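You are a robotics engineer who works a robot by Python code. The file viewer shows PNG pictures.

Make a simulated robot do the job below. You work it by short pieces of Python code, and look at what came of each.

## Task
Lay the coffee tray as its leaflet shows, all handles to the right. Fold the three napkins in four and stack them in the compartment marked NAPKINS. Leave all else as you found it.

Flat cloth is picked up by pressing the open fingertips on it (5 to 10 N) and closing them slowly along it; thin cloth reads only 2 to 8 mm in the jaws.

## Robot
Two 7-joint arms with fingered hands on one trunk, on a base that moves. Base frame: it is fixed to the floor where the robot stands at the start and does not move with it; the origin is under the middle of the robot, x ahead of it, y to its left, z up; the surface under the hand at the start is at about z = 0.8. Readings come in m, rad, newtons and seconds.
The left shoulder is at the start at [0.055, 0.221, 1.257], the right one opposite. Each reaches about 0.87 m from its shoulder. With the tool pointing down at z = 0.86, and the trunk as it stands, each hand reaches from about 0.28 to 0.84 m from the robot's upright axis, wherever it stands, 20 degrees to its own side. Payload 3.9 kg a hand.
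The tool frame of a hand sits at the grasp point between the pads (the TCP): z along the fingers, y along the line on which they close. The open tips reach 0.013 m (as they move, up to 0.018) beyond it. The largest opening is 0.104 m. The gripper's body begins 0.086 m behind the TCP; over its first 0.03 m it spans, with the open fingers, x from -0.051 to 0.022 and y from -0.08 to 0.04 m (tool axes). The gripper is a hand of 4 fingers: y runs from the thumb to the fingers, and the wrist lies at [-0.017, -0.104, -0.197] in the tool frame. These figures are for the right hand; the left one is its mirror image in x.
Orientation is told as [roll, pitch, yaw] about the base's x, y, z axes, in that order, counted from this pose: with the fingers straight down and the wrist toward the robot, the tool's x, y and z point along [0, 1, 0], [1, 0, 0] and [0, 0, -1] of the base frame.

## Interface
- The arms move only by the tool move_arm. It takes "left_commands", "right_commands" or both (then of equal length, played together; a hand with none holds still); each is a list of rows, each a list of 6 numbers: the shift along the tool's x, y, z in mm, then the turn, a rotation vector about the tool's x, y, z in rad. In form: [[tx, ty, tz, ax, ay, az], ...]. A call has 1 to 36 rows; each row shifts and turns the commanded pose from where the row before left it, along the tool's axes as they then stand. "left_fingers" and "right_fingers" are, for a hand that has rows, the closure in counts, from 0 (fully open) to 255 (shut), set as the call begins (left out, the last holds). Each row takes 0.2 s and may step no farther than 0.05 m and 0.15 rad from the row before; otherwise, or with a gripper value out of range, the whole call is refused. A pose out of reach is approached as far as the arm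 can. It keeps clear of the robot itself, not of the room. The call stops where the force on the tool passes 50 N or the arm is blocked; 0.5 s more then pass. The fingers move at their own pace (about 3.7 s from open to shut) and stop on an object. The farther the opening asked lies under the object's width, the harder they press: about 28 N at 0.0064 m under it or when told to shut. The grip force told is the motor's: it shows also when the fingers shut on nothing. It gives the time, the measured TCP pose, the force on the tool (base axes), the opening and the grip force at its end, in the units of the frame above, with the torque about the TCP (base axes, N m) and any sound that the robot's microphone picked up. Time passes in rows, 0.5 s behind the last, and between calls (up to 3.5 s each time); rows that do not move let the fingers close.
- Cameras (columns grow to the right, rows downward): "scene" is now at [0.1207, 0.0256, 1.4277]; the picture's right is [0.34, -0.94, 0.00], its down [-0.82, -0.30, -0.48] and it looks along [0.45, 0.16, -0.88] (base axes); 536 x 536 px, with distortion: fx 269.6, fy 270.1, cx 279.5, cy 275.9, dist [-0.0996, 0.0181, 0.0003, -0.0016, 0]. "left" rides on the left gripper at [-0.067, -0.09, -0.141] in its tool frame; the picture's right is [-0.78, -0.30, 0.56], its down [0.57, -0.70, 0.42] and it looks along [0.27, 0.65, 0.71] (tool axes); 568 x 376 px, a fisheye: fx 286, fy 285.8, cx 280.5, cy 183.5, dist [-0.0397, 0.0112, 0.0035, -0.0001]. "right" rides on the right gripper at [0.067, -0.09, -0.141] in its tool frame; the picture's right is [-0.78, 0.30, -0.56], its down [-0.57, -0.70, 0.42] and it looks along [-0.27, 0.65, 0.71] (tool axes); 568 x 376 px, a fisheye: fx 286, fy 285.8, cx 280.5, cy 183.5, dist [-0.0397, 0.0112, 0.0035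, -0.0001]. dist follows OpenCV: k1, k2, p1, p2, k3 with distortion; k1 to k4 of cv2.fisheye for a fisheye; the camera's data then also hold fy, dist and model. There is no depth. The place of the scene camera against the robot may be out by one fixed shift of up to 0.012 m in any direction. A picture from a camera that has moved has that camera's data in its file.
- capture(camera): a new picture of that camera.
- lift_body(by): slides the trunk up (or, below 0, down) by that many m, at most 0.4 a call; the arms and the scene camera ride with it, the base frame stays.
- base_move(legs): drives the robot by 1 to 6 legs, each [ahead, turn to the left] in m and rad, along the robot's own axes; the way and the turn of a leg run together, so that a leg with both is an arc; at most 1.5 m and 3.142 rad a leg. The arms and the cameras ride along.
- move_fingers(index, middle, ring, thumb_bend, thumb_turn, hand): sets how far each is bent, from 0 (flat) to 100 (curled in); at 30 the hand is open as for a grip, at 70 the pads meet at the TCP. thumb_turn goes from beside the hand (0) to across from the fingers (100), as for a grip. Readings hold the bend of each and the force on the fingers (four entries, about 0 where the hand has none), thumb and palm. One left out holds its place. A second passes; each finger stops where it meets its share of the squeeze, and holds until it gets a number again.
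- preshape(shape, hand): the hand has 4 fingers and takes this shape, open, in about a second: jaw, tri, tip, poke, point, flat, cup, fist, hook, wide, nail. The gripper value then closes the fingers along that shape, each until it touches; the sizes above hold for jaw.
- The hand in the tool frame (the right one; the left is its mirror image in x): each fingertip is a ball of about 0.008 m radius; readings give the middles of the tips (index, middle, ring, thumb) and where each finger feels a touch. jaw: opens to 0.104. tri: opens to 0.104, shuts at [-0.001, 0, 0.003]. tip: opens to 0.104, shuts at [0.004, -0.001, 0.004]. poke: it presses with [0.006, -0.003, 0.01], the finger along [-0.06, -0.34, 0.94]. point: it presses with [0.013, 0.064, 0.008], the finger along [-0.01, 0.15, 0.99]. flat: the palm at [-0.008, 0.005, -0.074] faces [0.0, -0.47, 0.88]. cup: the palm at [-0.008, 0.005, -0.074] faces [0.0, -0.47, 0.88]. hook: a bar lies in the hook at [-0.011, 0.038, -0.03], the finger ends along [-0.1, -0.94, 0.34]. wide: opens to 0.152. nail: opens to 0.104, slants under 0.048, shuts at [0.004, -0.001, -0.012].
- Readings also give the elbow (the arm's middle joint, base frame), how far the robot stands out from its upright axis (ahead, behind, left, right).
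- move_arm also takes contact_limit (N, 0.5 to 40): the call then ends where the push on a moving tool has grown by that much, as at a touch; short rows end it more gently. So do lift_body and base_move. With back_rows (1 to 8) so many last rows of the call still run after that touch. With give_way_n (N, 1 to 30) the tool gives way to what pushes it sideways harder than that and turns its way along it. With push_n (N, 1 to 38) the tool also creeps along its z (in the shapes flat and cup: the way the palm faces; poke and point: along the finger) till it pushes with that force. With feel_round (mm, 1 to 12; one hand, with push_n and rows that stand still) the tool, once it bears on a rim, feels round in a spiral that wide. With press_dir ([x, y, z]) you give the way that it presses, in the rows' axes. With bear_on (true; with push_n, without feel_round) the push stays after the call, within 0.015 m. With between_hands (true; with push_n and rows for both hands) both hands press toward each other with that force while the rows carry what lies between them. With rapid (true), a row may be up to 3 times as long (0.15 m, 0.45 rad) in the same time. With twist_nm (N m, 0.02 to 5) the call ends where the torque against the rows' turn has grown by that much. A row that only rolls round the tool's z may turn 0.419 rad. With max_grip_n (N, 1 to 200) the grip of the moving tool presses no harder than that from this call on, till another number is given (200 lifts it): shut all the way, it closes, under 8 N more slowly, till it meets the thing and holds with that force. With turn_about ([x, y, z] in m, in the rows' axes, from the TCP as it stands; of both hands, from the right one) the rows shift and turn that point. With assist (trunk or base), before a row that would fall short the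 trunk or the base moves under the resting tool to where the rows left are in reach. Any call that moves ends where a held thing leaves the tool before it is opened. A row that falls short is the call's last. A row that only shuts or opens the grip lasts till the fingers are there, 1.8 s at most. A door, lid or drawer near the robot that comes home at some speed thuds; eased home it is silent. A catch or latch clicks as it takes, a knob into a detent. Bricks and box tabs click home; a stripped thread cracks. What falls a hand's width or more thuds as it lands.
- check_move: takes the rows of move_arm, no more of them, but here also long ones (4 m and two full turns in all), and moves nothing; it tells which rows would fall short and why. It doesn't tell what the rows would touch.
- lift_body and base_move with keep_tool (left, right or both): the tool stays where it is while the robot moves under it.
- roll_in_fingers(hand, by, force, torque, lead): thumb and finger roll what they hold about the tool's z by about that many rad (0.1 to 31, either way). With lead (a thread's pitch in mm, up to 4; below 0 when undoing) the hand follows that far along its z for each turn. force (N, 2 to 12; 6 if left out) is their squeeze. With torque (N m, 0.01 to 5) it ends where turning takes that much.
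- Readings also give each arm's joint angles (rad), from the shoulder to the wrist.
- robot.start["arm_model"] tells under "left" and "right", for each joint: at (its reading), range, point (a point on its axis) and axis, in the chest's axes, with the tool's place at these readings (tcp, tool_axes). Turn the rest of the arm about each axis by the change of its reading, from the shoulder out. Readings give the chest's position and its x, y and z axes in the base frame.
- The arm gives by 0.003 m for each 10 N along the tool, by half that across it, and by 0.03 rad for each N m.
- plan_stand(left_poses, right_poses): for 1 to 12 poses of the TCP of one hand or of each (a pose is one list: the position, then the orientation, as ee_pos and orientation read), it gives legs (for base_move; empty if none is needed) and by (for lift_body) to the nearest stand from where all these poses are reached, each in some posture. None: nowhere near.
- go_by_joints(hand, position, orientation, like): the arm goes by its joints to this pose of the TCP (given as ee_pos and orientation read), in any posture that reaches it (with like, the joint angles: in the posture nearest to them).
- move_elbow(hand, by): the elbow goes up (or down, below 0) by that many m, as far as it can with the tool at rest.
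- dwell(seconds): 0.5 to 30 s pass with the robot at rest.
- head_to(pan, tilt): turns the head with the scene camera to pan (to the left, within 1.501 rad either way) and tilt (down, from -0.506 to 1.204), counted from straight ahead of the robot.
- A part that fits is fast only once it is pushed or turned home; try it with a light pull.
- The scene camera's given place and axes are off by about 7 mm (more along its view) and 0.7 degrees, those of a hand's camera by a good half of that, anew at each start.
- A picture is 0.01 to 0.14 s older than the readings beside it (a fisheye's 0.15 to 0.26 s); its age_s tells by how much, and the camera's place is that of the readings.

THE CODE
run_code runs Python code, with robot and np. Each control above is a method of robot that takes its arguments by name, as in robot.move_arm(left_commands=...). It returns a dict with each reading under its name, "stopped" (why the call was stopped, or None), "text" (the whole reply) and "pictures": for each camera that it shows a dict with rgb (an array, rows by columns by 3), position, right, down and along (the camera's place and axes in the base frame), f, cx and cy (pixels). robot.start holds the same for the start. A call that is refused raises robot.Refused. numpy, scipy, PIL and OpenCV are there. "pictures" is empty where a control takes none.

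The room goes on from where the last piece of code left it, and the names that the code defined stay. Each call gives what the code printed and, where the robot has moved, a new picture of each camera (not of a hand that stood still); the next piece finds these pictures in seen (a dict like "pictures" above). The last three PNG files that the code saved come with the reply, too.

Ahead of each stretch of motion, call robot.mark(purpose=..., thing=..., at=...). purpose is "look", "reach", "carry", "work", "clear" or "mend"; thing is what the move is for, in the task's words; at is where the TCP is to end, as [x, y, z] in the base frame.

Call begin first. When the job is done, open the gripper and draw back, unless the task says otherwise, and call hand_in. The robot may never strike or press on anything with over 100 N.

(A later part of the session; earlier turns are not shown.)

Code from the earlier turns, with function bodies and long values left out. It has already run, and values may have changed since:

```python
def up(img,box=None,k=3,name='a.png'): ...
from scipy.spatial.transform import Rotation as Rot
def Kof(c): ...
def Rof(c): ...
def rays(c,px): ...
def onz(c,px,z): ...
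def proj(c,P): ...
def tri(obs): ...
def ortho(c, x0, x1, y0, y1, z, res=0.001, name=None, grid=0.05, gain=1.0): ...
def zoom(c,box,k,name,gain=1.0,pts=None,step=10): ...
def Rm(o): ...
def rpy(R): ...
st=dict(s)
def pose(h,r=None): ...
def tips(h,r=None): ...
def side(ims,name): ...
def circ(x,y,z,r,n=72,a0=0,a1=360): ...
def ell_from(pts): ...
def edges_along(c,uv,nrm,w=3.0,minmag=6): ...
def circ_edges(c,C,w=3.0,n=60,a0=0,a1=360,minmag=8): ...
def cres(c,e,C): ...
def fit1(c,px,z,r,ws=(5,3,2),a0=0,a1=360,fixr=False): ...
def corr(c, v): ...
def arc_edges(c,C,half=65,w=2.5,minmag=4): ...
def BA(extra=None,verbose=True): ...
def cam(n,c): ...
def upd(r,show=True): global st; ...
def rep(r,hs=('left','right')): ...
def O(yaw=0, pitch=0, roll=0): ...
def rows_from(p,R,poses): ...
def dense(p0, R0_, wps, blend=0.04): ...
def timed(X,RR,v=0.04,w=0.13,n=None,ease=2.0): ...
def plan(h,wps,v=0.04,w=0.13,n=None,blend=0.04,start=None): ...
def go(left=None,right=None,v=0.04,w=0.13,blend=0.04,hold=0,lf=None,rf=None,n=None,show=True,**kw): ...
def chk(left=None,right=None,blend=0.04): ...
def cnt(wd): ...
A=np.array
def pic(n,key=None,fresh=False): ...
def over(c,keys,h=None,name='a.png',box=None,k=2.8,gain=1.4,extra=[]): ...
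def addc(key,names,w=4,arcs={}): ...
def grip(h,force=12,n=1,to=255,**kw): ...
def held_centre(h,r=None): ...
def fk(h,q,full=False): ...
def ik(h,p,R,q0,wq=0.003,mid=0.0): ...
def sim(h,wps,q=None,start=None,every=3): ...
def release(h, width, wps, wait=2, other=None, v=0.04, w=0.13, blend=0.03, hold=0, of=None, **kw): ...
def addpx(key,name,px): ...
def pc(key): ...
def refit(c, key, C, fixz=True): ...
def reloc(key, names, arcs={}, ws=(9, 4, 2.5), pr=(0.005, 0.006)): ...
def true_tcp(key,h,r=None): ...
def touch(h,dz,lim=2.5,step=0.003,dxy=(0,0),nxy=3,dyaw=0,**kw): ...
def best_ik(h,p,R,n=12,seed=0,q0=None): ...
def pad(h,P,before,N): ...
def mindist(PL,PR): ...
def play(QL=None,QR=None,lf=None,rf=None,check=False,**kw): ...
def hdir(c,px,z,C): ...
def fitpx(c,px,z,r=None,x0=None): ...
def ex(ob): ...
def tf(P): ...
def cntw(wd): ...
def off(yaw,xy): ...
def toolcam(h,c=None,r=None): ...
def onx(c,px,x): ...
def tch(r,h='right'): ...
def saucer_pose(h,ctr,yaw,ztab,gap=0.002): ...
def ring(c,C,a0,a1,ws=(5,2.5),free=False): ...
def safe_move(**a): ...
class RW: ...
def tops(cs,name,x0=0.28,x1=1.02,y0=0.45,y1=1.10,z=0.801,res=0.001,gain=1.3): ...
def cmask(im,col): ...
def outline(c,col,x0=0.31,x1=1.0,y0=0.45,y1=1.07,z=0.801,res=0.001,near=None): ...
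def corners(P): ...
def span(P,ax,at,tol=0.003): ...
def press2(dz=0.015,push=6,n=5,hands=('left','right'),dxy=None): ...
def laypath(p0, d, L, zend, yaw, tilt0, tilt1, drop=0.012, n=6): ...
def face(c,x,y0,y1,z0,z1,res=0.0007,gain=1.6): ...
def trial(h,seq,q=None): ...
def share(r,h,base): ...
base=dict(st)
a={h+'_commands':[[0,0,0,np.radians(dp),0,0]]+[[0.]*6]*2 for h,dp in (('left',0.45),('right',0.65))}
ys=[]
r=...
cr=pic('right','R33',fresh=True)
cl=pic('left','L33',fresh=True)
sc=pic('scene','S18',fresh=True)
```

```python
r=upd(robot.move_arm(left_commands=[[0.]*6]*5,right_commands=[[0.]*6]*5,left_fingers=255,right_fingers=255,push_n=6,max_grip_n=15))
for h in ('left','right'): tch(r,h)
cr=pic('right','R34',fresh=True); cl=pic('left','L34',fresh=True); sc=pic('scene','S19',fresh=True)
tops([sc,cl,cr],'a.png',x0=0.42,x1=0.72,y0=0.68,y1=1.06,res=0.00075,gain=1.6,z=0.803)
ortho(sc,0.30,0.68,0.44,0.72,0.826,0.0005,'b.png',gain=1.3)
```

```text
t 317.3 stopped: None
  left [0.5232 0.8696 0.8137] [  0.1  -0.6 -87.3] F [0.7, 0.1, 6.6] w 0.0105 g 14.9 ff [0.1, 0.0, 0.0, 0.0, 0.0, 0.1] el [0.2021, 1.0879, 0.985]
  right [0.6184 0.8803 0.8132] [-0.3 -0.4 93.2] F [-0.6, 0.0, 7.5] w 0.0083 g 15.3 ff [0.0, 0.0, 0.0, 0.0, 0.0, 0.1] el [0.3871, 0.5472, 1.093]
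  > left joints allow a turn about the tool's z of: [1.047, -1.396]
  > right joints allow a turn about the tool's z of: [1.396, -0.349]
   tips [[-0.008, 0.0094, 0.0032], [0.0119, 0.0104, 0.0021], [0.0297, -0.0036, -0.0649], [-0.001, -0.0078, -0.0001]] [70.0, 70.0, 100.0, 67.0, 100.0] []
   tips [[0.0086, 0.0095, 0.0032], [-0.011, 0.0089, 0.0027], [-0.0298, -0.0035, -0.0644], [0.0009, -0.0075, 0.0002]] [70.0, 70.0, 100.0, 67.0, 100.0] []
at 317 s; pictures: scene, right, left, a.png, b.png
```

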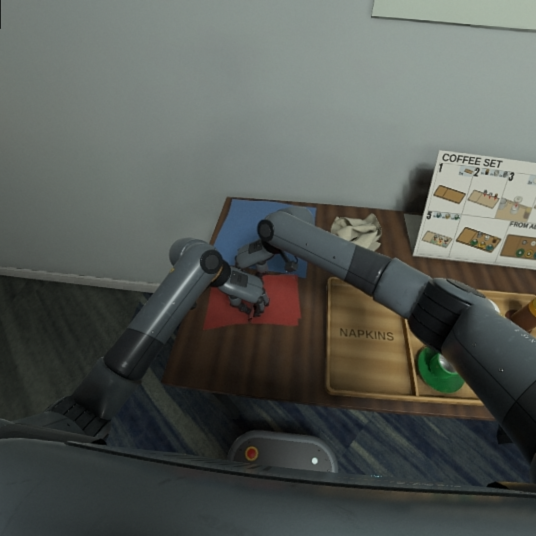

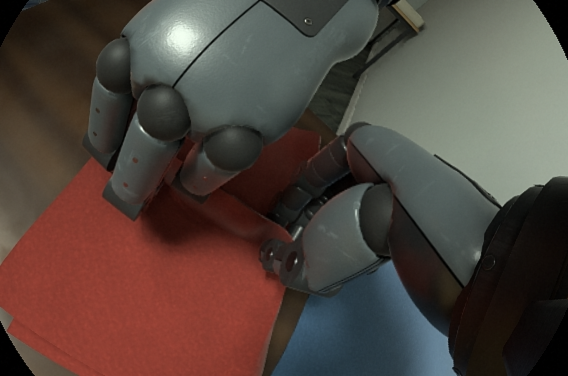

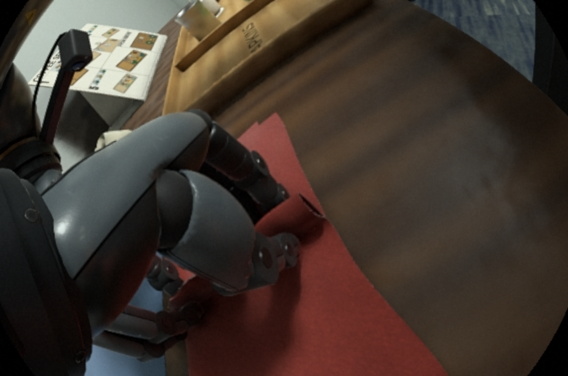

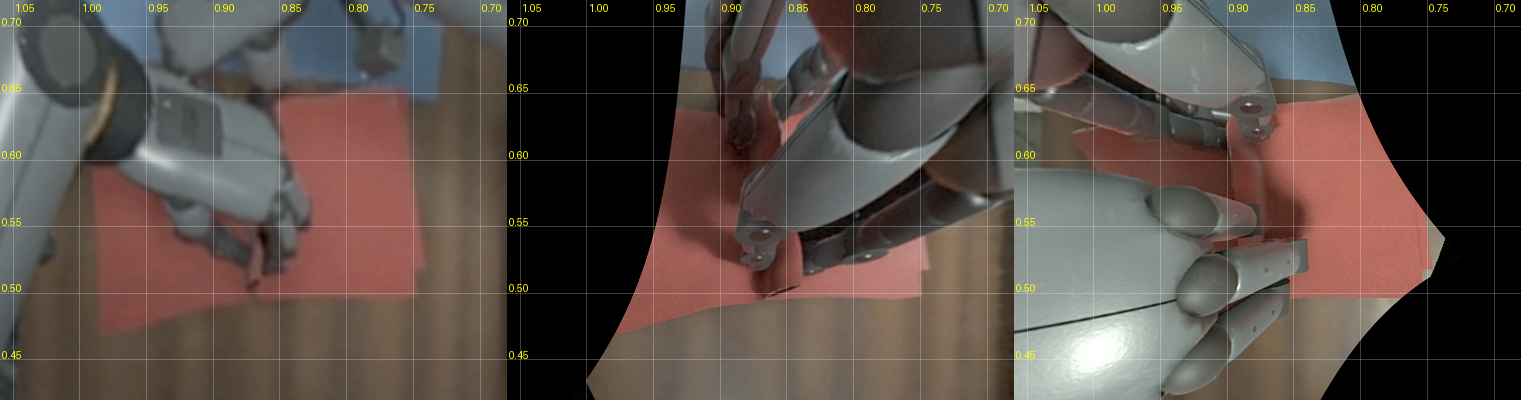

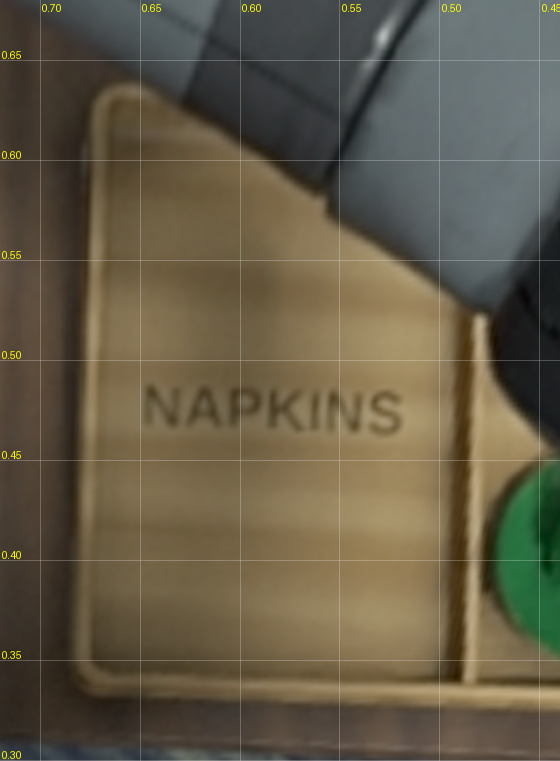

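```python
def setpair():
    global PREF
    (a,Ra),(b,Rb)=pose('left'),pose('right'); C=(a+b)/2; PREF=(a-C,Ra,b-C,Rb); return C
def pair(C,dpsi=0,tx=0,ty=0):
    # rigid pair: tilt about base x (tx) / y (ty) first, then yaw change dpsi (deg)
    M=Rot.from_euler('z',dpsi,degrees=True).as_matrix()
    a,Ra,b,Rb=PREF; u=(b-a)/np.linalg.norm(b-a)
    if u[np.argmax(np.abs(u))]<0: u=-u
    T=Rot.from_rotvec(u*np.radians(tx+ty)).as_matrix()
    return (A(C)+M@a,M@T@Ra),(A(C)+M@b,M@T@Rb)
def pairplan(wps,v=0.03,w=0.13,blend=0.04,n=None):
    WL=[pair(*x)[0] for x in wps]; WR=[pair(*x)[1] for x in wps]
    # plan the mean path once so that both hands stay in step
    (a,Ra),(b,Rb)=pose('left'),pose('right')
    P=plan('left',[((l[0]+r_[0])/2,l[1]) for l,r_ in zip(WL,WR)],v,w,n,blend,start=((a+b)/2,Ra))
    a0,Ra0,b0,Rb0=PREF; QL=[];QR=[]
    for C,R in P:
        M=R@Ra0.T; QL.append((C+M@a0,R)); QR.append((C+M@b0,M@Rb0))
    return QL,QR
C0=setpair(); print(C0)
QL,QR=pairplan([(C0+[0,0,0.11],0),(C0+[-0.01,-0.05,0.175],-1),(A([0.495,0.58,0.99]),-5),(A([0.487,0.523,0.975]),-5.5)],v=0.028,blend=0.05)
print(len(QL)); play(QL,QR,check=True)
```

```text
[0.5708 0.875  0.8135]
20
every row is in reach
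left fingertips at the last pose, as now bent (base frame): [[0.432, 0.513, 0.969], [0.451, 0.512, 0.97], [0.47, 0.525, 1.036], [0.439, 0.528, 0.972]]
right fingertips at the last pose, as now bent (base frame): [[0.527, 0.534, 0.971], [0.546, 0.533, 0.971], [0.565, 0.519, 1.038], [0.534, 0.517, 0.973]]
at 317 s; pictures: scene
```

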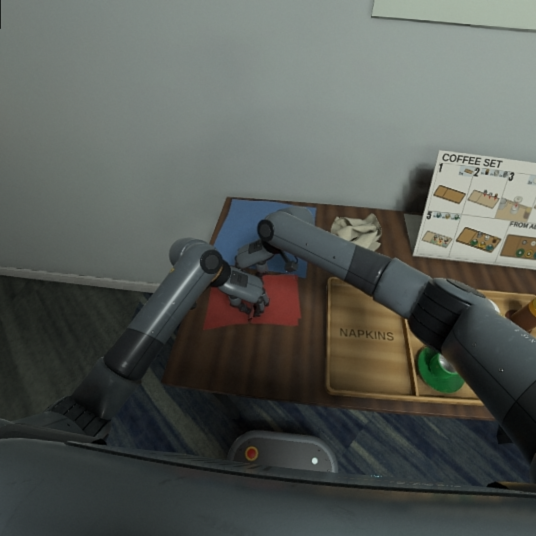

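```python
robot.mark(purpose='carry',thing='red napkin',at=[0.487,0.635,0.84])
r=play(QL,QR)
for h in ('left','right'): tch(r,h)
cr=pic('right','R35',fresh=True); cl=pic('left','L35',fresh=True); sc=pic('scene','S20',fresh=True)
zoom(sc,(300,240,480,420),4,'a.png',gain=1.4)
```

```text
t 321.8 stopped: None
  left [0.44   0.5225 0.9725] [ -0.2  -0.5 -92.6] F [-0.5, 0.0, 0.1] w 0.0029 g 15.3 ff [0.0, 0.0, 0.0, 0.0, 0.0, 0.0] el [0.3991, 0.966, 1.0948]
  right [0.5351 0.5239 0.9739] [ 0.2  0.1 87.5] F [0.0, -0.3, 0.4] w 0.0061 g 14.2 ff [0.0, 0.0, 0.0, 0.0, 0.0, 0.1] el [0.2261, 0.2742, 1.179]
  > left joints allow a turn about the tool's z of: [1.222, -1.571]
  > right joints allow a turn about the tool's z of: [1.396, -2.269]
   tips [[-0.0076, 0.0103, 0.0043], [0.0112, 0.0069, 0.0036], [0.0297, -0.0036, -0.0649], [-0.0006, -0.0065, 0.0018]] [69.0, 70.0, 100.0, 69.0, 100.0] []
   tips [[0.0071, 0.0095, 0.0032], [-0.0114, 0.0075, 0.0032], [-0.0298, -0.0035, -0.0644], [0.0009, -0.0075, 0.0002]] [68.0, 70.0, 100.0, 68.0, 100.0] []
at 322 s; pictures: scene, right, left, a.png
```

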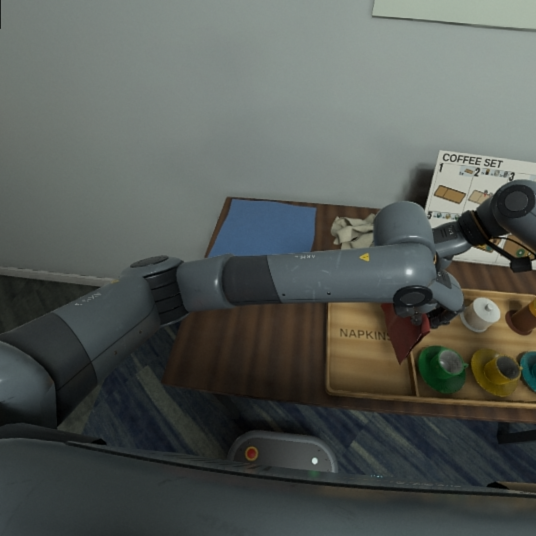

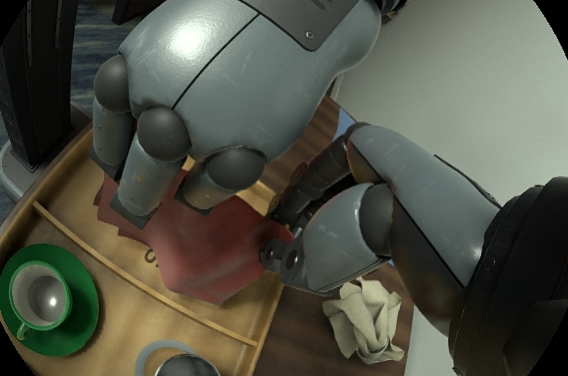

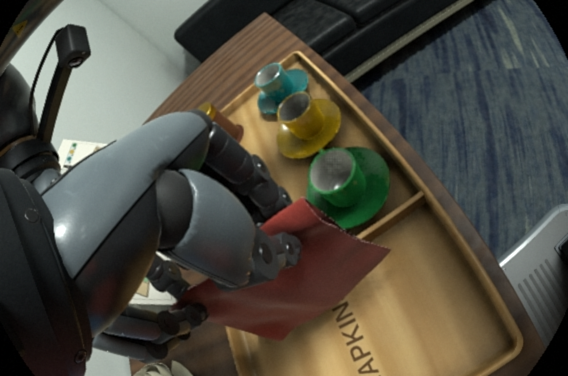

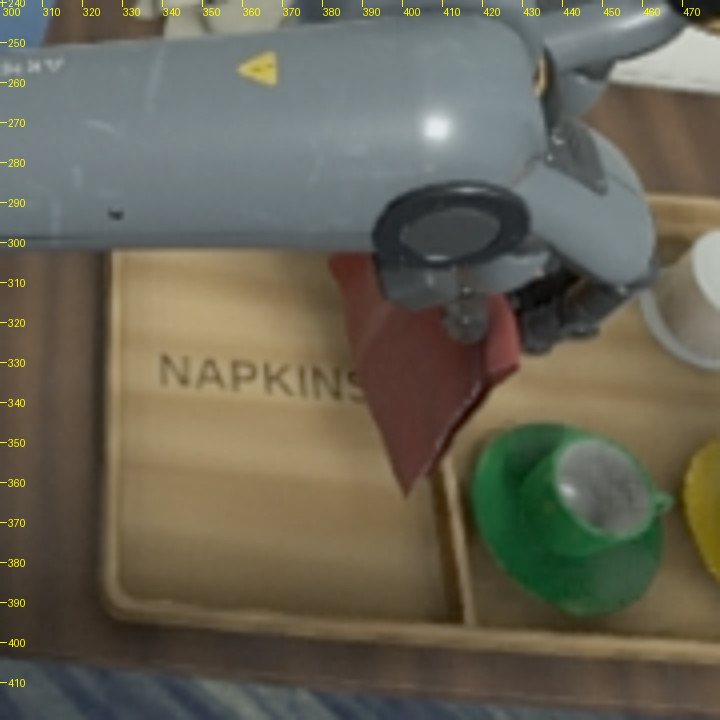

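```python
print(tri([(cl,(389,250)),(sc,(401,363))]))
print(tri([(cl,(283,339)),(sc,(382,304))]))
print(tri([(cl,(283,339)),(cr,(220,305))]))
print(tri([(cl,(304,198)),(sc,(429,331))]))
side([zoom(cr,(80,150,310,320),3,None,gain=1.6,step=20),zoom(cl,(170,180,400,350),3,None,gain=1.6,step=20)],'c.png')
for px in((98,219),(118,234),(164,288),(220,305)):
    print(px,[onz(cr,px,z).round(3) for z in (0.83,0.845)])
```

```text
(array([0.3967, 0.5284, 0.8649]), [1.285920574728277, 0.5821641192975462])
(array([0.5318, 0.5515, 0.866 ]), [5.061398665747983, 2.092079379510143])
(array([0.5941, 0.5235, 0.7508]), [0.39136773211760234, 0.42111818212255])
(array([0.4116, 0.5238, 0.9941]), [2.702314408739776, 0.8028322560888692])
(98, 219) [array([0.411, 0.518, 0.83 ]), array([0.414, 0.513, 0.845])]
(118, 234) [array([0.437, 0.517, 0.83 ]), array([0.439, 0.513, 0.845])]
(164, 288) [array([0.504, 0.493, 0.83 ]), array([0.502, 0.491, 0.845])]
(220, 305) [array([0.566, 0.505, 0.83 ]), array([0.561, 0.502, 0.845])]
at 322 s; pictures: c.png
```

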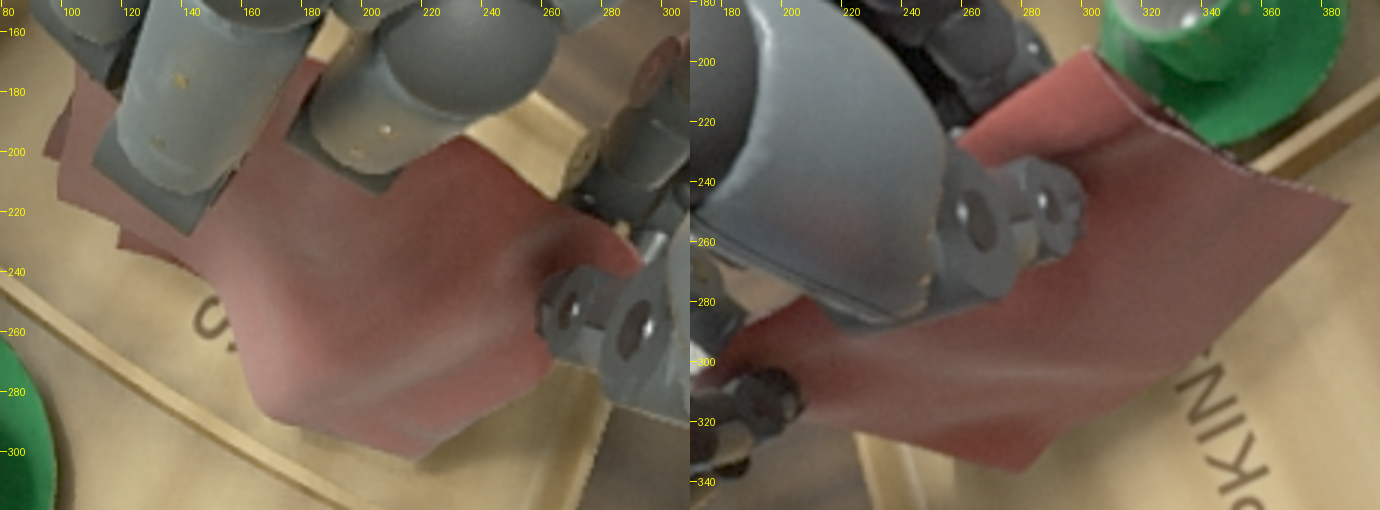

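```python
W=[(A([0.487,0.507,0.947]),-5.5,-14),(A([0.487,0.515,0.929]),-5.5,-19),(A([0.488,0.547,0.913]),-5.5,-22),(A([0.489,0.588,0.877]),-5.5,-24),(A([0.49,0.631,0.837]),-5.5,-24)]
QL,QR=pairplan(W,v=0.015,blend=0.015)
print(len(QL),np.degrees(rpy(QL[-1][1])),np.degrees(rpy(QR[-1][1])))
r=play(QL,QR)
for h in ('left','right'): tch(r,h)
cr=pic('right','R36',fresh=True); cl=pic('left','L36',fresh=True); sc=pic('scene','S21',fresh=True)
tops([sc,cl,cr],'a.png',x0=0.32,x1=0.66,y0=0.44,y1=0.72,res=0.0006,gain=1.5,z=0.81)
```

```text
16 [  1.7535 -24.5201 -93.0556] [-1.6743 23.5607 87.5625]
t 326.9 stopped: None
  left [0.4431 0.6298 0.8365] [  1.9 -24.3 -93.1] F [-0.4, 0.2, 0.1] w 0.0029 g 15.3 ff [0.0, 0.1, 0.1, 0.1, 0.1, 0.1] el [0.313, 1.115, 1.0479]
  right [0.5383 0.6322 0.8371] [-1.7 23.6 87.8] F [0.8, -0.8, 0.5] w 0.006 g 14.5 ff [0.0, 0.0, 0.1, 0.0, 0.1, 0.0] el [0.307, 0.3611, 1.0959]
  > left joints allow a turn about the tool's z of: [1.047, -1.222]
  > right joints allow a turn about the tool's z of: [1.396, -2.269]
   tips [[-0.0076, 0.0103, 0.0043], [0.0112, 0.0069, 0.0036], [0.0297, -0.0036, -0.0649], [-0.0015, -0.007, 0.0015]] [68.0, 70.0, 100.0, 69.0, 100.0] []
   tips [[0.0071, 0.0095, 0.0032], [-0.0114, 0.0075, 0.0032], [-0.0298, -0.0035, -0.0644], [0.0009, -0.0075, 0.0002]] [69.0, 70.0, 100.0, 68.0, 100.0] []
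at 327 s; pictures: scene, right, left, a.png
```

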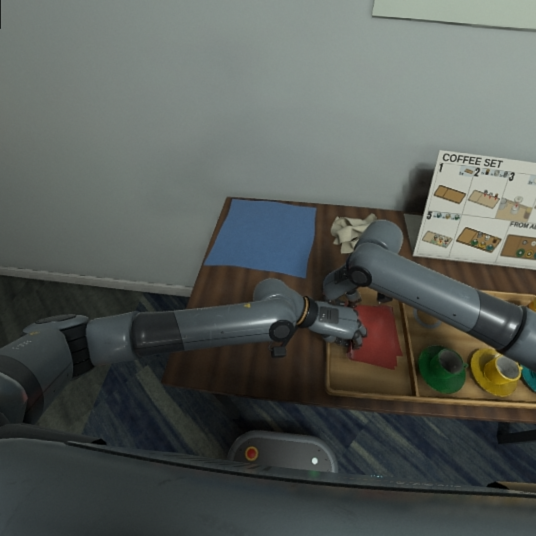

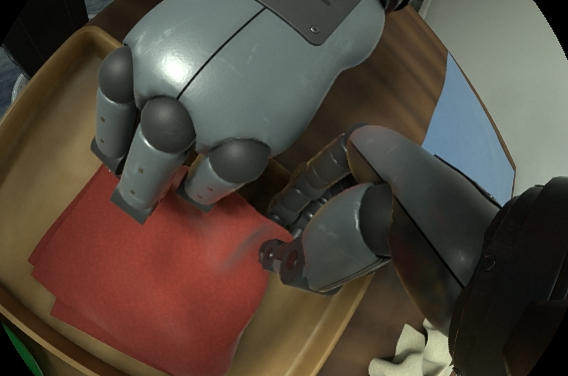

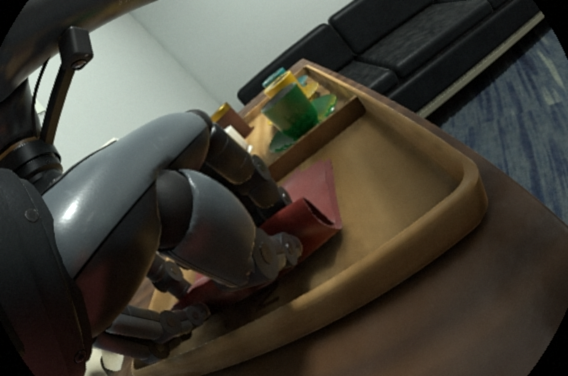

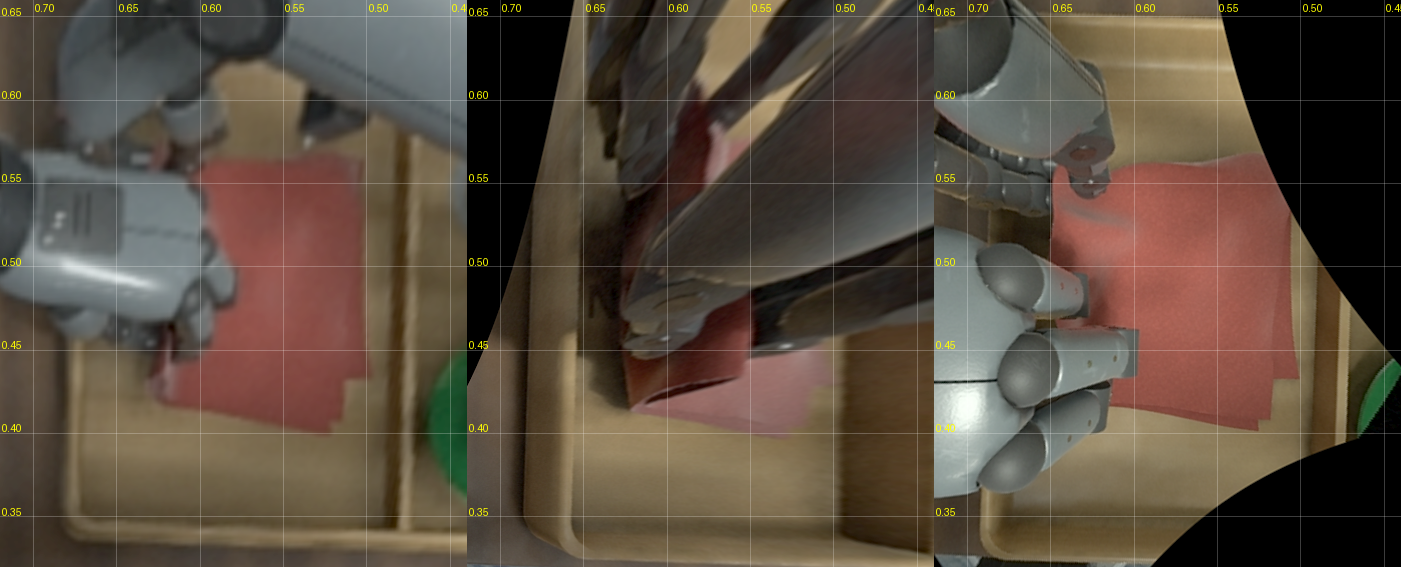

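```python
robot.mark(purpose='clear',thing='red napkin',at=[0.49,0.70,0.90])
C=setpair()
Q0=[pair(C+[0,0.0005*i,0.0012*i]) for i in (1,2,3,4)]
W=[(C+[0,0.007,0.013],0,0),(C+[0,0.024,0.021],0,0),(C+[0,0.045,0.045],0,4),(C+[0,0.075,0.075],0,12)]
QL,QR=pairplan(W,v=0.016,blend=0.012)
QL=[q[0] for q in Q0]+QL[1:]; QR=[q[1] for q in Q0]+QR[1:]
print(len(QL),[q[0].round(3) for q in QL[:7]])
r=play(QL,QR,lf=cnt(0.036),rf=cnt(0.036))
cr=pic('right','R37',fresh=True); cl=pic('left','L37',fresh=True); sc=pic('scene','S22',fresh=True)
tops([sc,cl,cr],'a.png',x0=0.32,x1=0.66,y0=0.44,y1=0.72,res=0.0006,gain=1.5,z=0.81)
```

```text
12 [array([0.443, 0.63 , 0.838]), array([0.443, 0.631, 0.839]), array([0.443, 0.631, 0.84 ]), array([0.443, 0.632, 0.841]), array([0.443, 0.638, 0.849]), array([0.443, 0.651, 0.857]), array([0.443, 0.662, 0.867])]
t 329.9 stopped: None
  left [0.4433 0.7047 0.9116] [  1.1 -12.8 -92.8] F [-0.3, -0.2, -0.1] w 0.0349 g 0.0 ff [0.1, 0.1, 0.0, 0.0, 0.0, 0.0] el [0.3189, 1.17, 1.103]
  right [0.5386 0.7068 0.912 ] [-1.1 11.7 87.8] F [0.4, -0.5, 0.3] w 0.0366 g 0.1 ff [0.1, 0.0, 0.0, 0.0, 0.0, 0.0] el [0.3241, 0.374, 1.1011]
  > left joints allow a turn about the tool's z of: [1.222, -2.269]
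  > right joints allow a turn about the tool's z of: [1.396, -2.269]
at 330 s; pictures: scene, right, left, a.png
```

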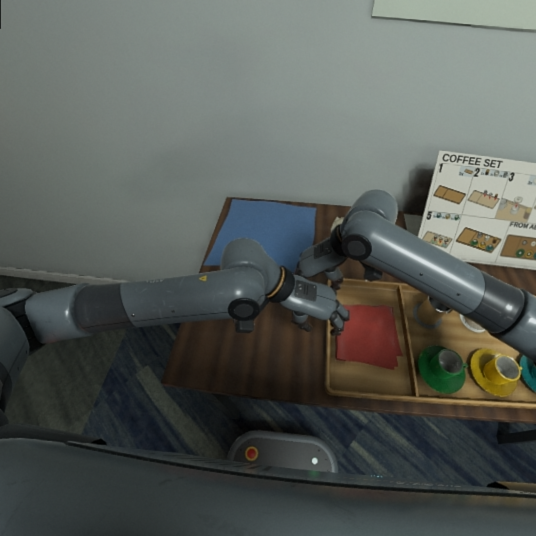

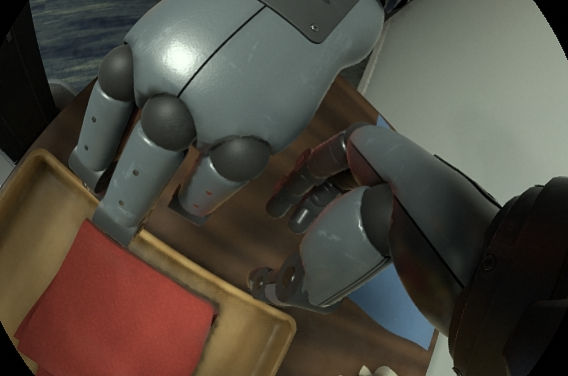

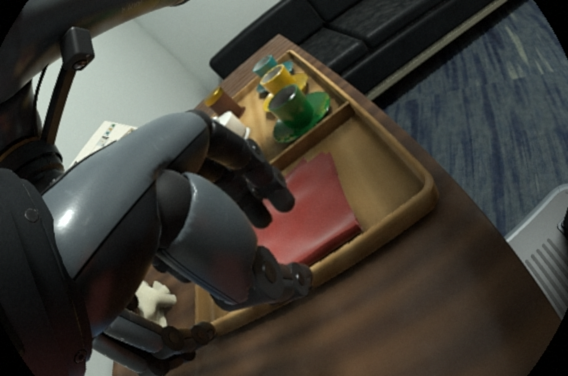

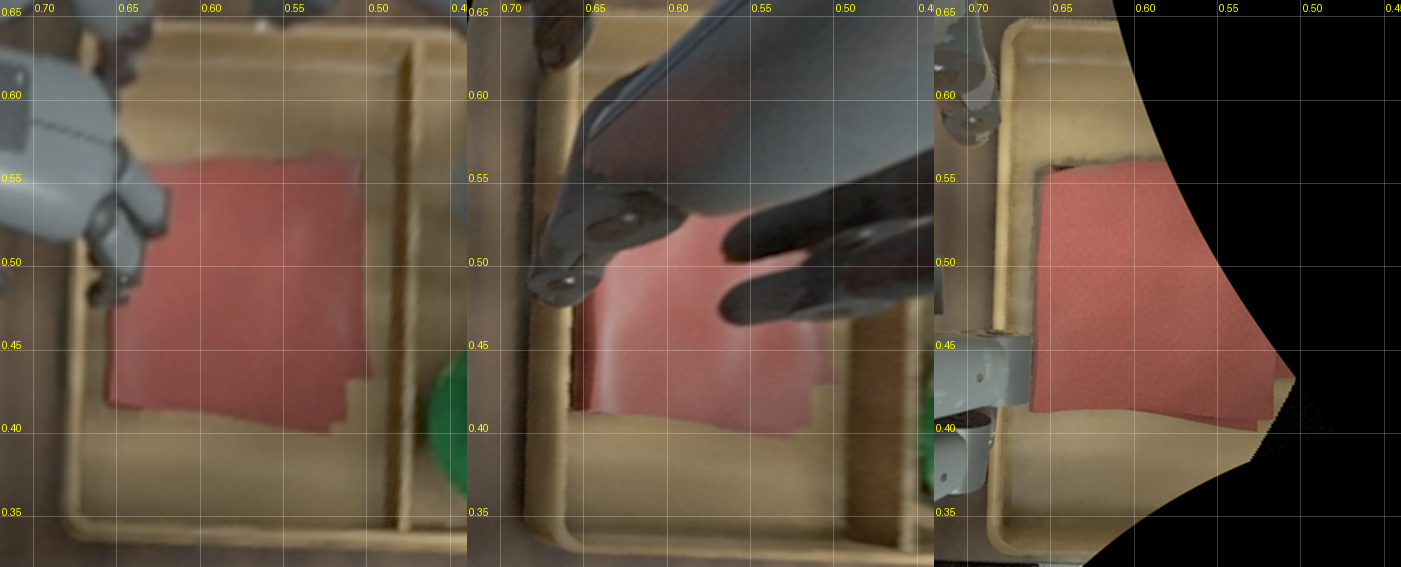

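```python
sc0=pc('S5') if 'pc' in globals() else None
Pb=outline(pc('S5'),'blue'); cb=corners(Pb); print({k:v.round(3) for k,v in cb.items()})
Pb2=outline(pc('S20'),'blue'); print({k:v.round(3) for k,v in corners(Pb2).items()})
Pb3=outline(pc('S22'),'blue'); print({k:v.round(3) for k,v in corners(Pb3).items()})
def midline(P,c,inset=0.032):
    # fold line that pairs near and far edges; returns pinch points and yaw
    mr=(c['NR']+c['FR'])/2; ml=(c['NL']+c['FL'])/2; u=(ml-mr)/np.linalg.norm(ml-mr); n=A([u[1],-u[0]])
    s=(P-mr)@u; t=(P-mr)@n; L=np.linalg.norm(ml-mr)
    print('offsets along the line',[round(1000*(t[(abs(s-k)<0.004)].max()+t[(abs(s-k)<0.004)].min())/2) for k in np.linspace(0.02,L-0.02,8)])
    e=s[abs(t)<0.045]; s0=e[e<L/2].max(); s1=e[e>L/2].min()
    return mr+u*(s0+inset),mr+u*(s1-inset),np.degrees(np.arctan2(n[1],n[0]))
RPb,LPb,yb=midline(Pb,cb,0.028); print(RPb.round(4),LPb.round(4),yb)
wl=[(A([0.50,0.86,0.92]),O(-72,-6)),(A([0.72,0.975,0.895]),O(-18,-1)),(A([*LPb,0.86]),O(yb,-0.6)),(A([*LPb,0.833]),O(yb,-0.6))]
wr=[(A([0.61,0.72,0.92]),O(70,6)),(A([0.75,0.74,0.89]),O(10,0)),(A([*RPb,0.86]),O(yb,-0.3)),(A([*RPb,0.833]),O(yb,-0.3))]
N=max(len(plan('left',wl)),len(plan('right',wr)))
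print(N,mindist(plan('left',wl,n=N),plan('right',wr,n=N)))
sim('right',wr,every=4); sim('left',wl,every=4)
chk(left=wl,right=wr)
```

```text
{'NL': array([0.674, 1.029]), 'NR': array([0.648, 0.735]), 'FR': array([0.945, 0.706]), 'FL': array([0.974, 0.996])}
{'NL': array([0.702, 1.024]), 'NR': array([0.743, 0.724]), 'FR': array([0.944, 0.705]), 'FL': array([0.974, 0.996])}
{'NL': array([0.677, 1.031]), 'NR': array([0.664, 0.768]), 'FR': array([0.944, 0.705]), 'FL': array([0.973, 0.998])}
offsets along the line [0, 2, 5, 7, 8, 8, 3, -1]
[0.7987 0.7438] [0.821  0.9801] -5.380137683209154
17 [0.1  0.11 0.12 0.14 0.15 0.15 0.15 0.15 0.16 0.17 0.19 0.2  0.22 0.23 0.23 0.24 0.24]
0 [0.545 0.708 0.913] [-1. 11. 86.] [ 0.71  0.78 -0.91  2.    1.2  -1.27 -0.4 ] 0.0 [0.33 0.37 1.11]
4 [0.632 0.723 0.915] [-0.  5. 61.] [ 0.79  0.71 -0.94  1.77  1.07 -1.08 -0.04] 0.0 [0.35 0.39 1.11]
8 [0.698 0.733 0.901] [-1.  2. 32.] [ 0.82  0.56 -0.98  1.57  0.7  -1.03  0.48] 0.0 [0.36 0.43 1.1 ]
12 [0.769 0.741 0.878] [-0. -0.  4.] [ 0.92  0.33 -1.03  1.16  0.43 -1.04  0.98] 0.0 [0.39 0.51 1.1 ]
15 [0.799 0.744 0.833] [-0. -0. -5.] [ 1.03  0.14 -1.16  0.73  0.45 -0.89  1.15] 0.0 [0.4  0.57 1.11]
0 [0.446 0.713 0.913] [  1. -12. -92.] [ 0.59  0.89 -1.08  2.25  1.15 -0.77 -0.33] 0.0 [0.31 1.17 1.1 ]
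4 [0.499 0.848 0.919] [  0.  -6. -73.] [ 0.39  1.2  -0.82  2.32  1.22 -0.76 -0.24] 0.0 [0.25 1.24 1.15]
8 [0.611 0.918 0.907] [ -1.  -3. -45.] [ 0.39  1.08 -0.72  2.05  0.96 -0.81  0.15] 0.0 [0.26 1.22 1.13]
12 [0.733 0.974 0.89 ] [ -0.  -1. -16.] [ 0.58  0.85 -0.75  1.61  0.71 -0.91  0.5 ] 0.0 [0.32 1.17 1.1 ]
16 [0.821 0.98  0.833] [-0. -1. -5.] [ 0.81  0.55 -0.85  0.97  0.67 -0.76  0.54] 0.0 [0.38 1.08 1.1 ]
17 every row is in reach
left fingertips at the last pose, as now bent (base frame): [[0.846, 0.969, 0.829], [0.848, 0.989, 0.829], [0.816, 1.011, 0.887], [0.794, 0.983, 0.83]]
right fingertips at the last pose, as now bent (base frame): [[0.825, 0.751, 0.829], [0.823, 0.731, 0.829], [0.788, 0.715, 0.887], [0.771, 0.747, 0.83]]
at 330 s; pictures: scene
```

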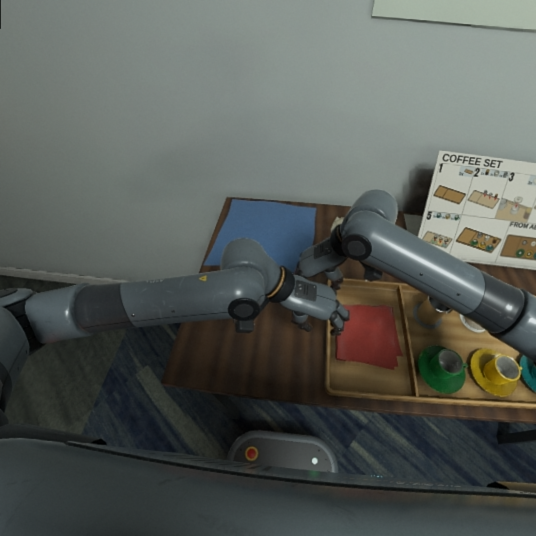

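```python
robot.mark(purpose='reach',thing='blue napkin',at=[0.81,0.862,0.815])
r=go(left=wl,right=wr,lf=cnt(0.055),rf=cnt(0.055))
cr=pic('right','R38',fresh=True); cl=pic('left','L38',fresh=True); sc=pic('scene','S23',fresh=True)
tops([sc,cl,cr],'a.png',x0=0.62,x1=1.0,y0=0.67,y1=1.06,res=0.00075,gain=1.5,z=0.801)
```

```text
t 333.8 stopped: None
  left [0.8214 0.9808 0.8326] [ 0.  -0.6 -5.6] F [-0.2, 0.0, -0.2] w 0.0532 g 0.1 ff [0.0, 0.0, 0.0, 0.0, 0.1, 0.0] el [0.383, 1.085, 1.1031]
  right [0.7982 0.745  0.8333] [-0.1 -0.2 -5.3] F [0.3, -0.2, -0.1] w 0.0534 g 0.0 ff [0.1, 0.0, 0.1, 0.0, 0.1, 0.0] el [0.385, 0.587, 1.097]
  > left joints allow a turn about the tool's z of: [0.524, -0.873]
  > right joints allow a turn about the tool's z of: [0.349, -0.873]
at 334 s; pictures: scene, right, left, a.png
```

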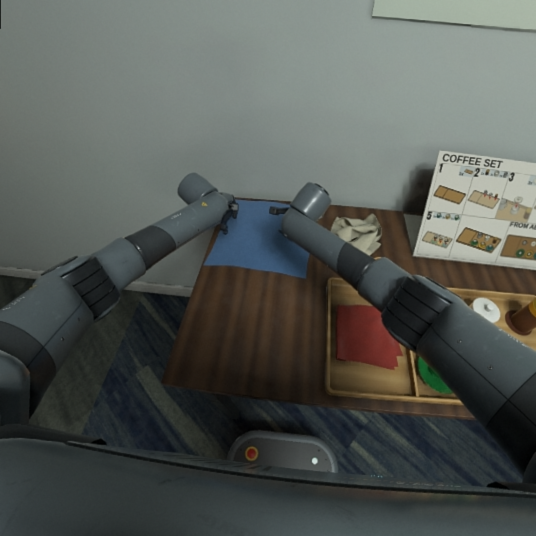

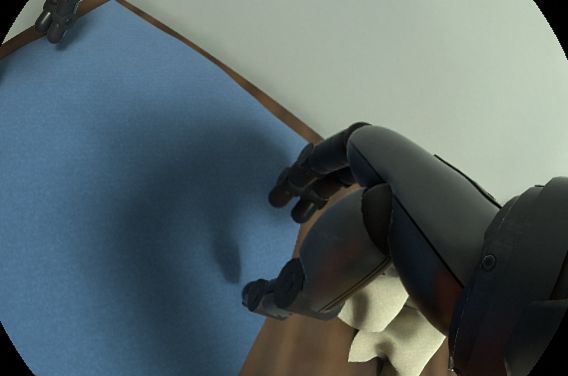

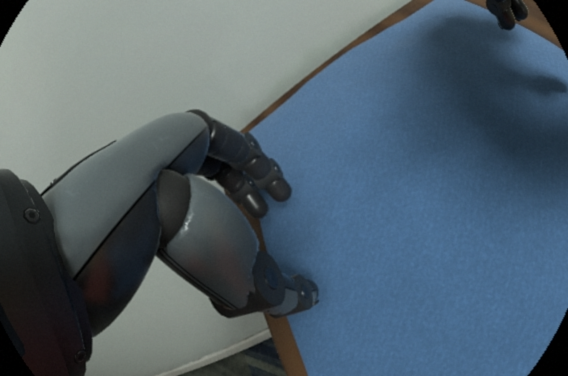

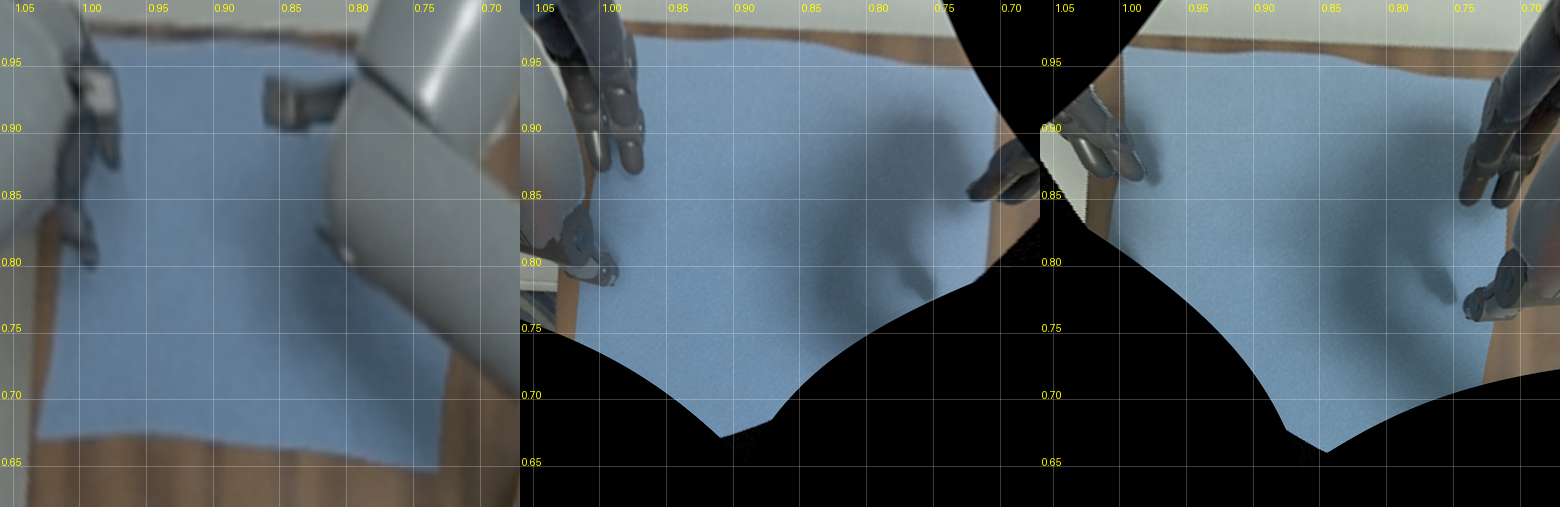

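```python
def yload(r,h,base):
    p,R=pose(h); f=R.T@(A(r[h+'_force'])-A(base[h+'_force'])); t=R.T@(A(r[h+'_ft_torque'])-A(base[h+'_ft_torque']))
    return (t[0]+0.012*f[1])/min(f[2],-1),-f[2]
def balance(r,base,hands=('left','right'),push=8,tol=0.02,it=3):
    for k in range(it+1):
        Y={h:yload(r,h,base) for h in hands}; print({h:(round(y,4),round(f,1)) for h,(y,f) in Y.items()})
        if all(abs(y)<tol and f>4.5 for y,f in Y.values()) or k==it: break
        a={}
        for h,(y,f) in Y.items():
            dp=0 if abs(y)<0.012 else -y/0.11
            if abs(y)>0.032: dp=-np.sign(y)*0.55
            a[h+'_commands']=[[0,0,0,float(np.radians(dp)),0,0]]+[[0.]*6]*2
        r=upd(robot.move_arm(**a,push_n=push),False)
    return r,Y
base=dict(st)
r=press2(dz=0.013,push=8,n=5,dxy={'left':(0.0005,0),'right':(-0.0015,0)})
r,Y=balance(r,base); rep(r)
```

```text
t 335.7 stopped: None
  left [0.8212 0.9799 0.8144] [ 0.1 -0.8 -5.7] F [0.8, 1.2, 7.0] w 0.0546 g 0.0 ff [0.0, 0.0, 0.1, 0.1, 0.2, 0.0] el [0.3849, 1.072, 1.099]
  right [0.7961 0.7458 0.8115] [-0.1  0.  -5.1] F [0.5, -0.7, 8.7] w 0.0558 g 0.0 ff [0.0, 0.0, 0.0, 0.0, 0.8, 0.1] el [0.3839, 0.605, 1.1009]
  > left joints allow a turn about the tool's z of: [0.349, -0.873]
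  > right joints allow a turn about the tool's z of: [0.175, -0.698]
   tips [[-0.0099, 0.0355, 0.0039], [0.0112, 0.034, 0.0027], [0.029, -0.0069, -0.0532], [0.0003, -0.0363, 0.0031]] [49.0, 49.0, 95.0, 50.0, 100.0] []
   tips [[0.0099, 0.0355, 0.0044], [-0.0114, 0.035, 0.0043], [-0.0293, -0.0068, -0.0543], [-0.0013, -0.0357, 0.0032]] [49.0, 49.0, 95.0, 47.0, 100.0] ['right_touch: [-, -, -, [0.0032, -0.0408, 0.0129]]']
{'left': (np.float64(-0.0221), np.float64(7.2)), 'right': (np.float64(-0.0405), np.float64(8.8))}
{'left': (np.float64(-0.0098), np.float64(9.6)), 'right': (np.float64(-0.0305), np.float64(7.4))}
{'left': (np.float64(0.0179), np.float64(6.6)), 'right': (np.float64(0.0054), np.float64(8.7))}
t 337.9 stopped: None
  left [0.821  0.9795 0.8144] [ 0.2 -0.9 -5.7] F [-0.3, 0.7, 6.4] w 0.0543 g 0.1 ff [0.0, 0.0, 0.0, 0.0, 0.0, 0.0] el [0.3848, 1.0719, 1.0992]
  right [0.7969 0.7456 0.8113] [-0.1  0.2 -5.4] F [-1.0, -1.0, 8.6] w 0.055 g 0.0 ff [0.0, 0.1, 0.1, 0.1, 0.1, 0.0] el [0.385, 0.6101, 1.105]
  > left joints allow a turn about the tool's z of: [0.349, -0.873]
  > right joints allow a turn about the tool's z of: [0.175, -0.698]
at 338 s; pictures: scene, right, left
```

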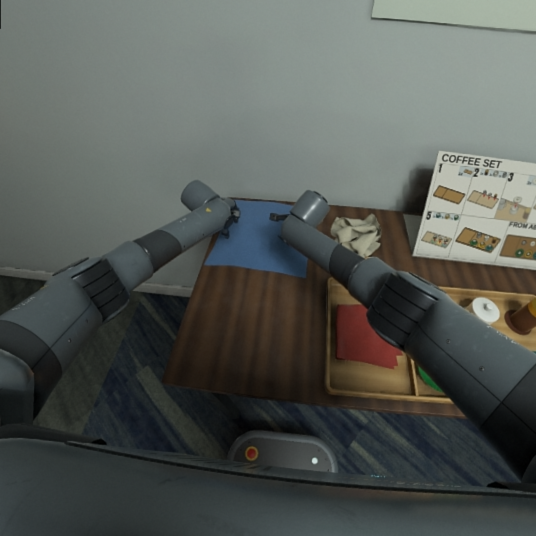

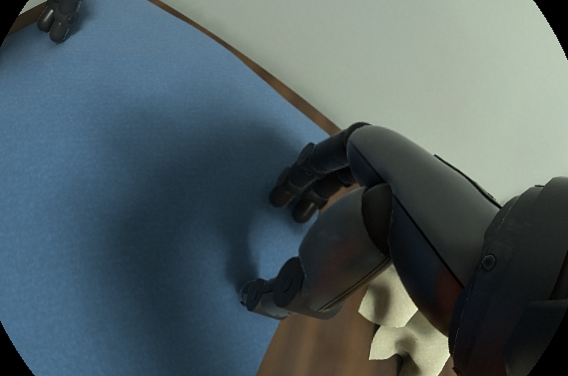

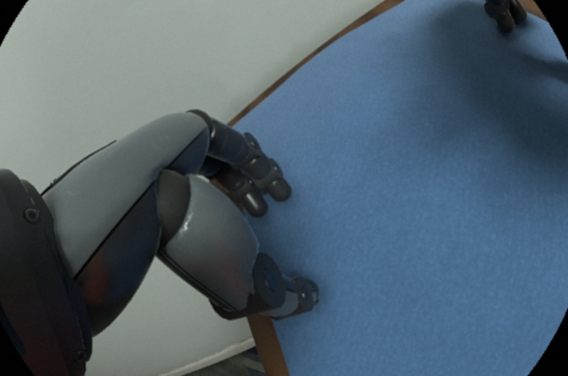

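```python
r=upd(robot.move_arm(left_commands=[[0,0,0,np.radians(-0.15),0,0]]+[[0.]*6]*4,right_commands=[[0.]*6]*5,left_fingers=cnt(0.026),right_fingers=cnt(0.026),push_n=8,max_grip_n=7))
for h in ('left','right'): print(yload(r,h,base))
cr=pic('right','R39',fresh=True); cl=pic('left','L39',fresh=True); sc=pic('scene','S24',fresh=True)
tops([sc,cl,cr],'a.png',x0=0.62,x1=1.0,y0=0.67,y1=1.06,res=0.00075,gain=1.5,z=0.801)
```

```text
t 339.4 stopped: None
  left [0.8215 0.979  0.8134] [ 0.  -0.7 -5.8] F [0.9, -0.5, 5.9] w 0.026 g 5.1 ff [0.1, 0.0, 0.1, 0.0, 0.0, 0.0] el [0.386, 1.071, 1.0988]
  right [0.7968 0.7463 0.8105] [ 0.2  0.2 -5.3] F [0.7, 0.1, 6.6] w 0.0226 g 2.7 ff [0.1, 0.0, 0.0, 0.1, 0.1, 0.1] el [0.3838, 0.6082, 1.1032]
  > left joints allow a turn about the tool's z of: [0.349, -0.873]
  > right joints allow a turn about the tool's z of: [0.175, -0.698]
(np.float64(0.012799206426365601), np.float64(6.084602467205031))
(np.float64(0.005203596591309022), np.float64(6.700033859959303))
at 340 s; pictures: scene, right, left, a.png
```

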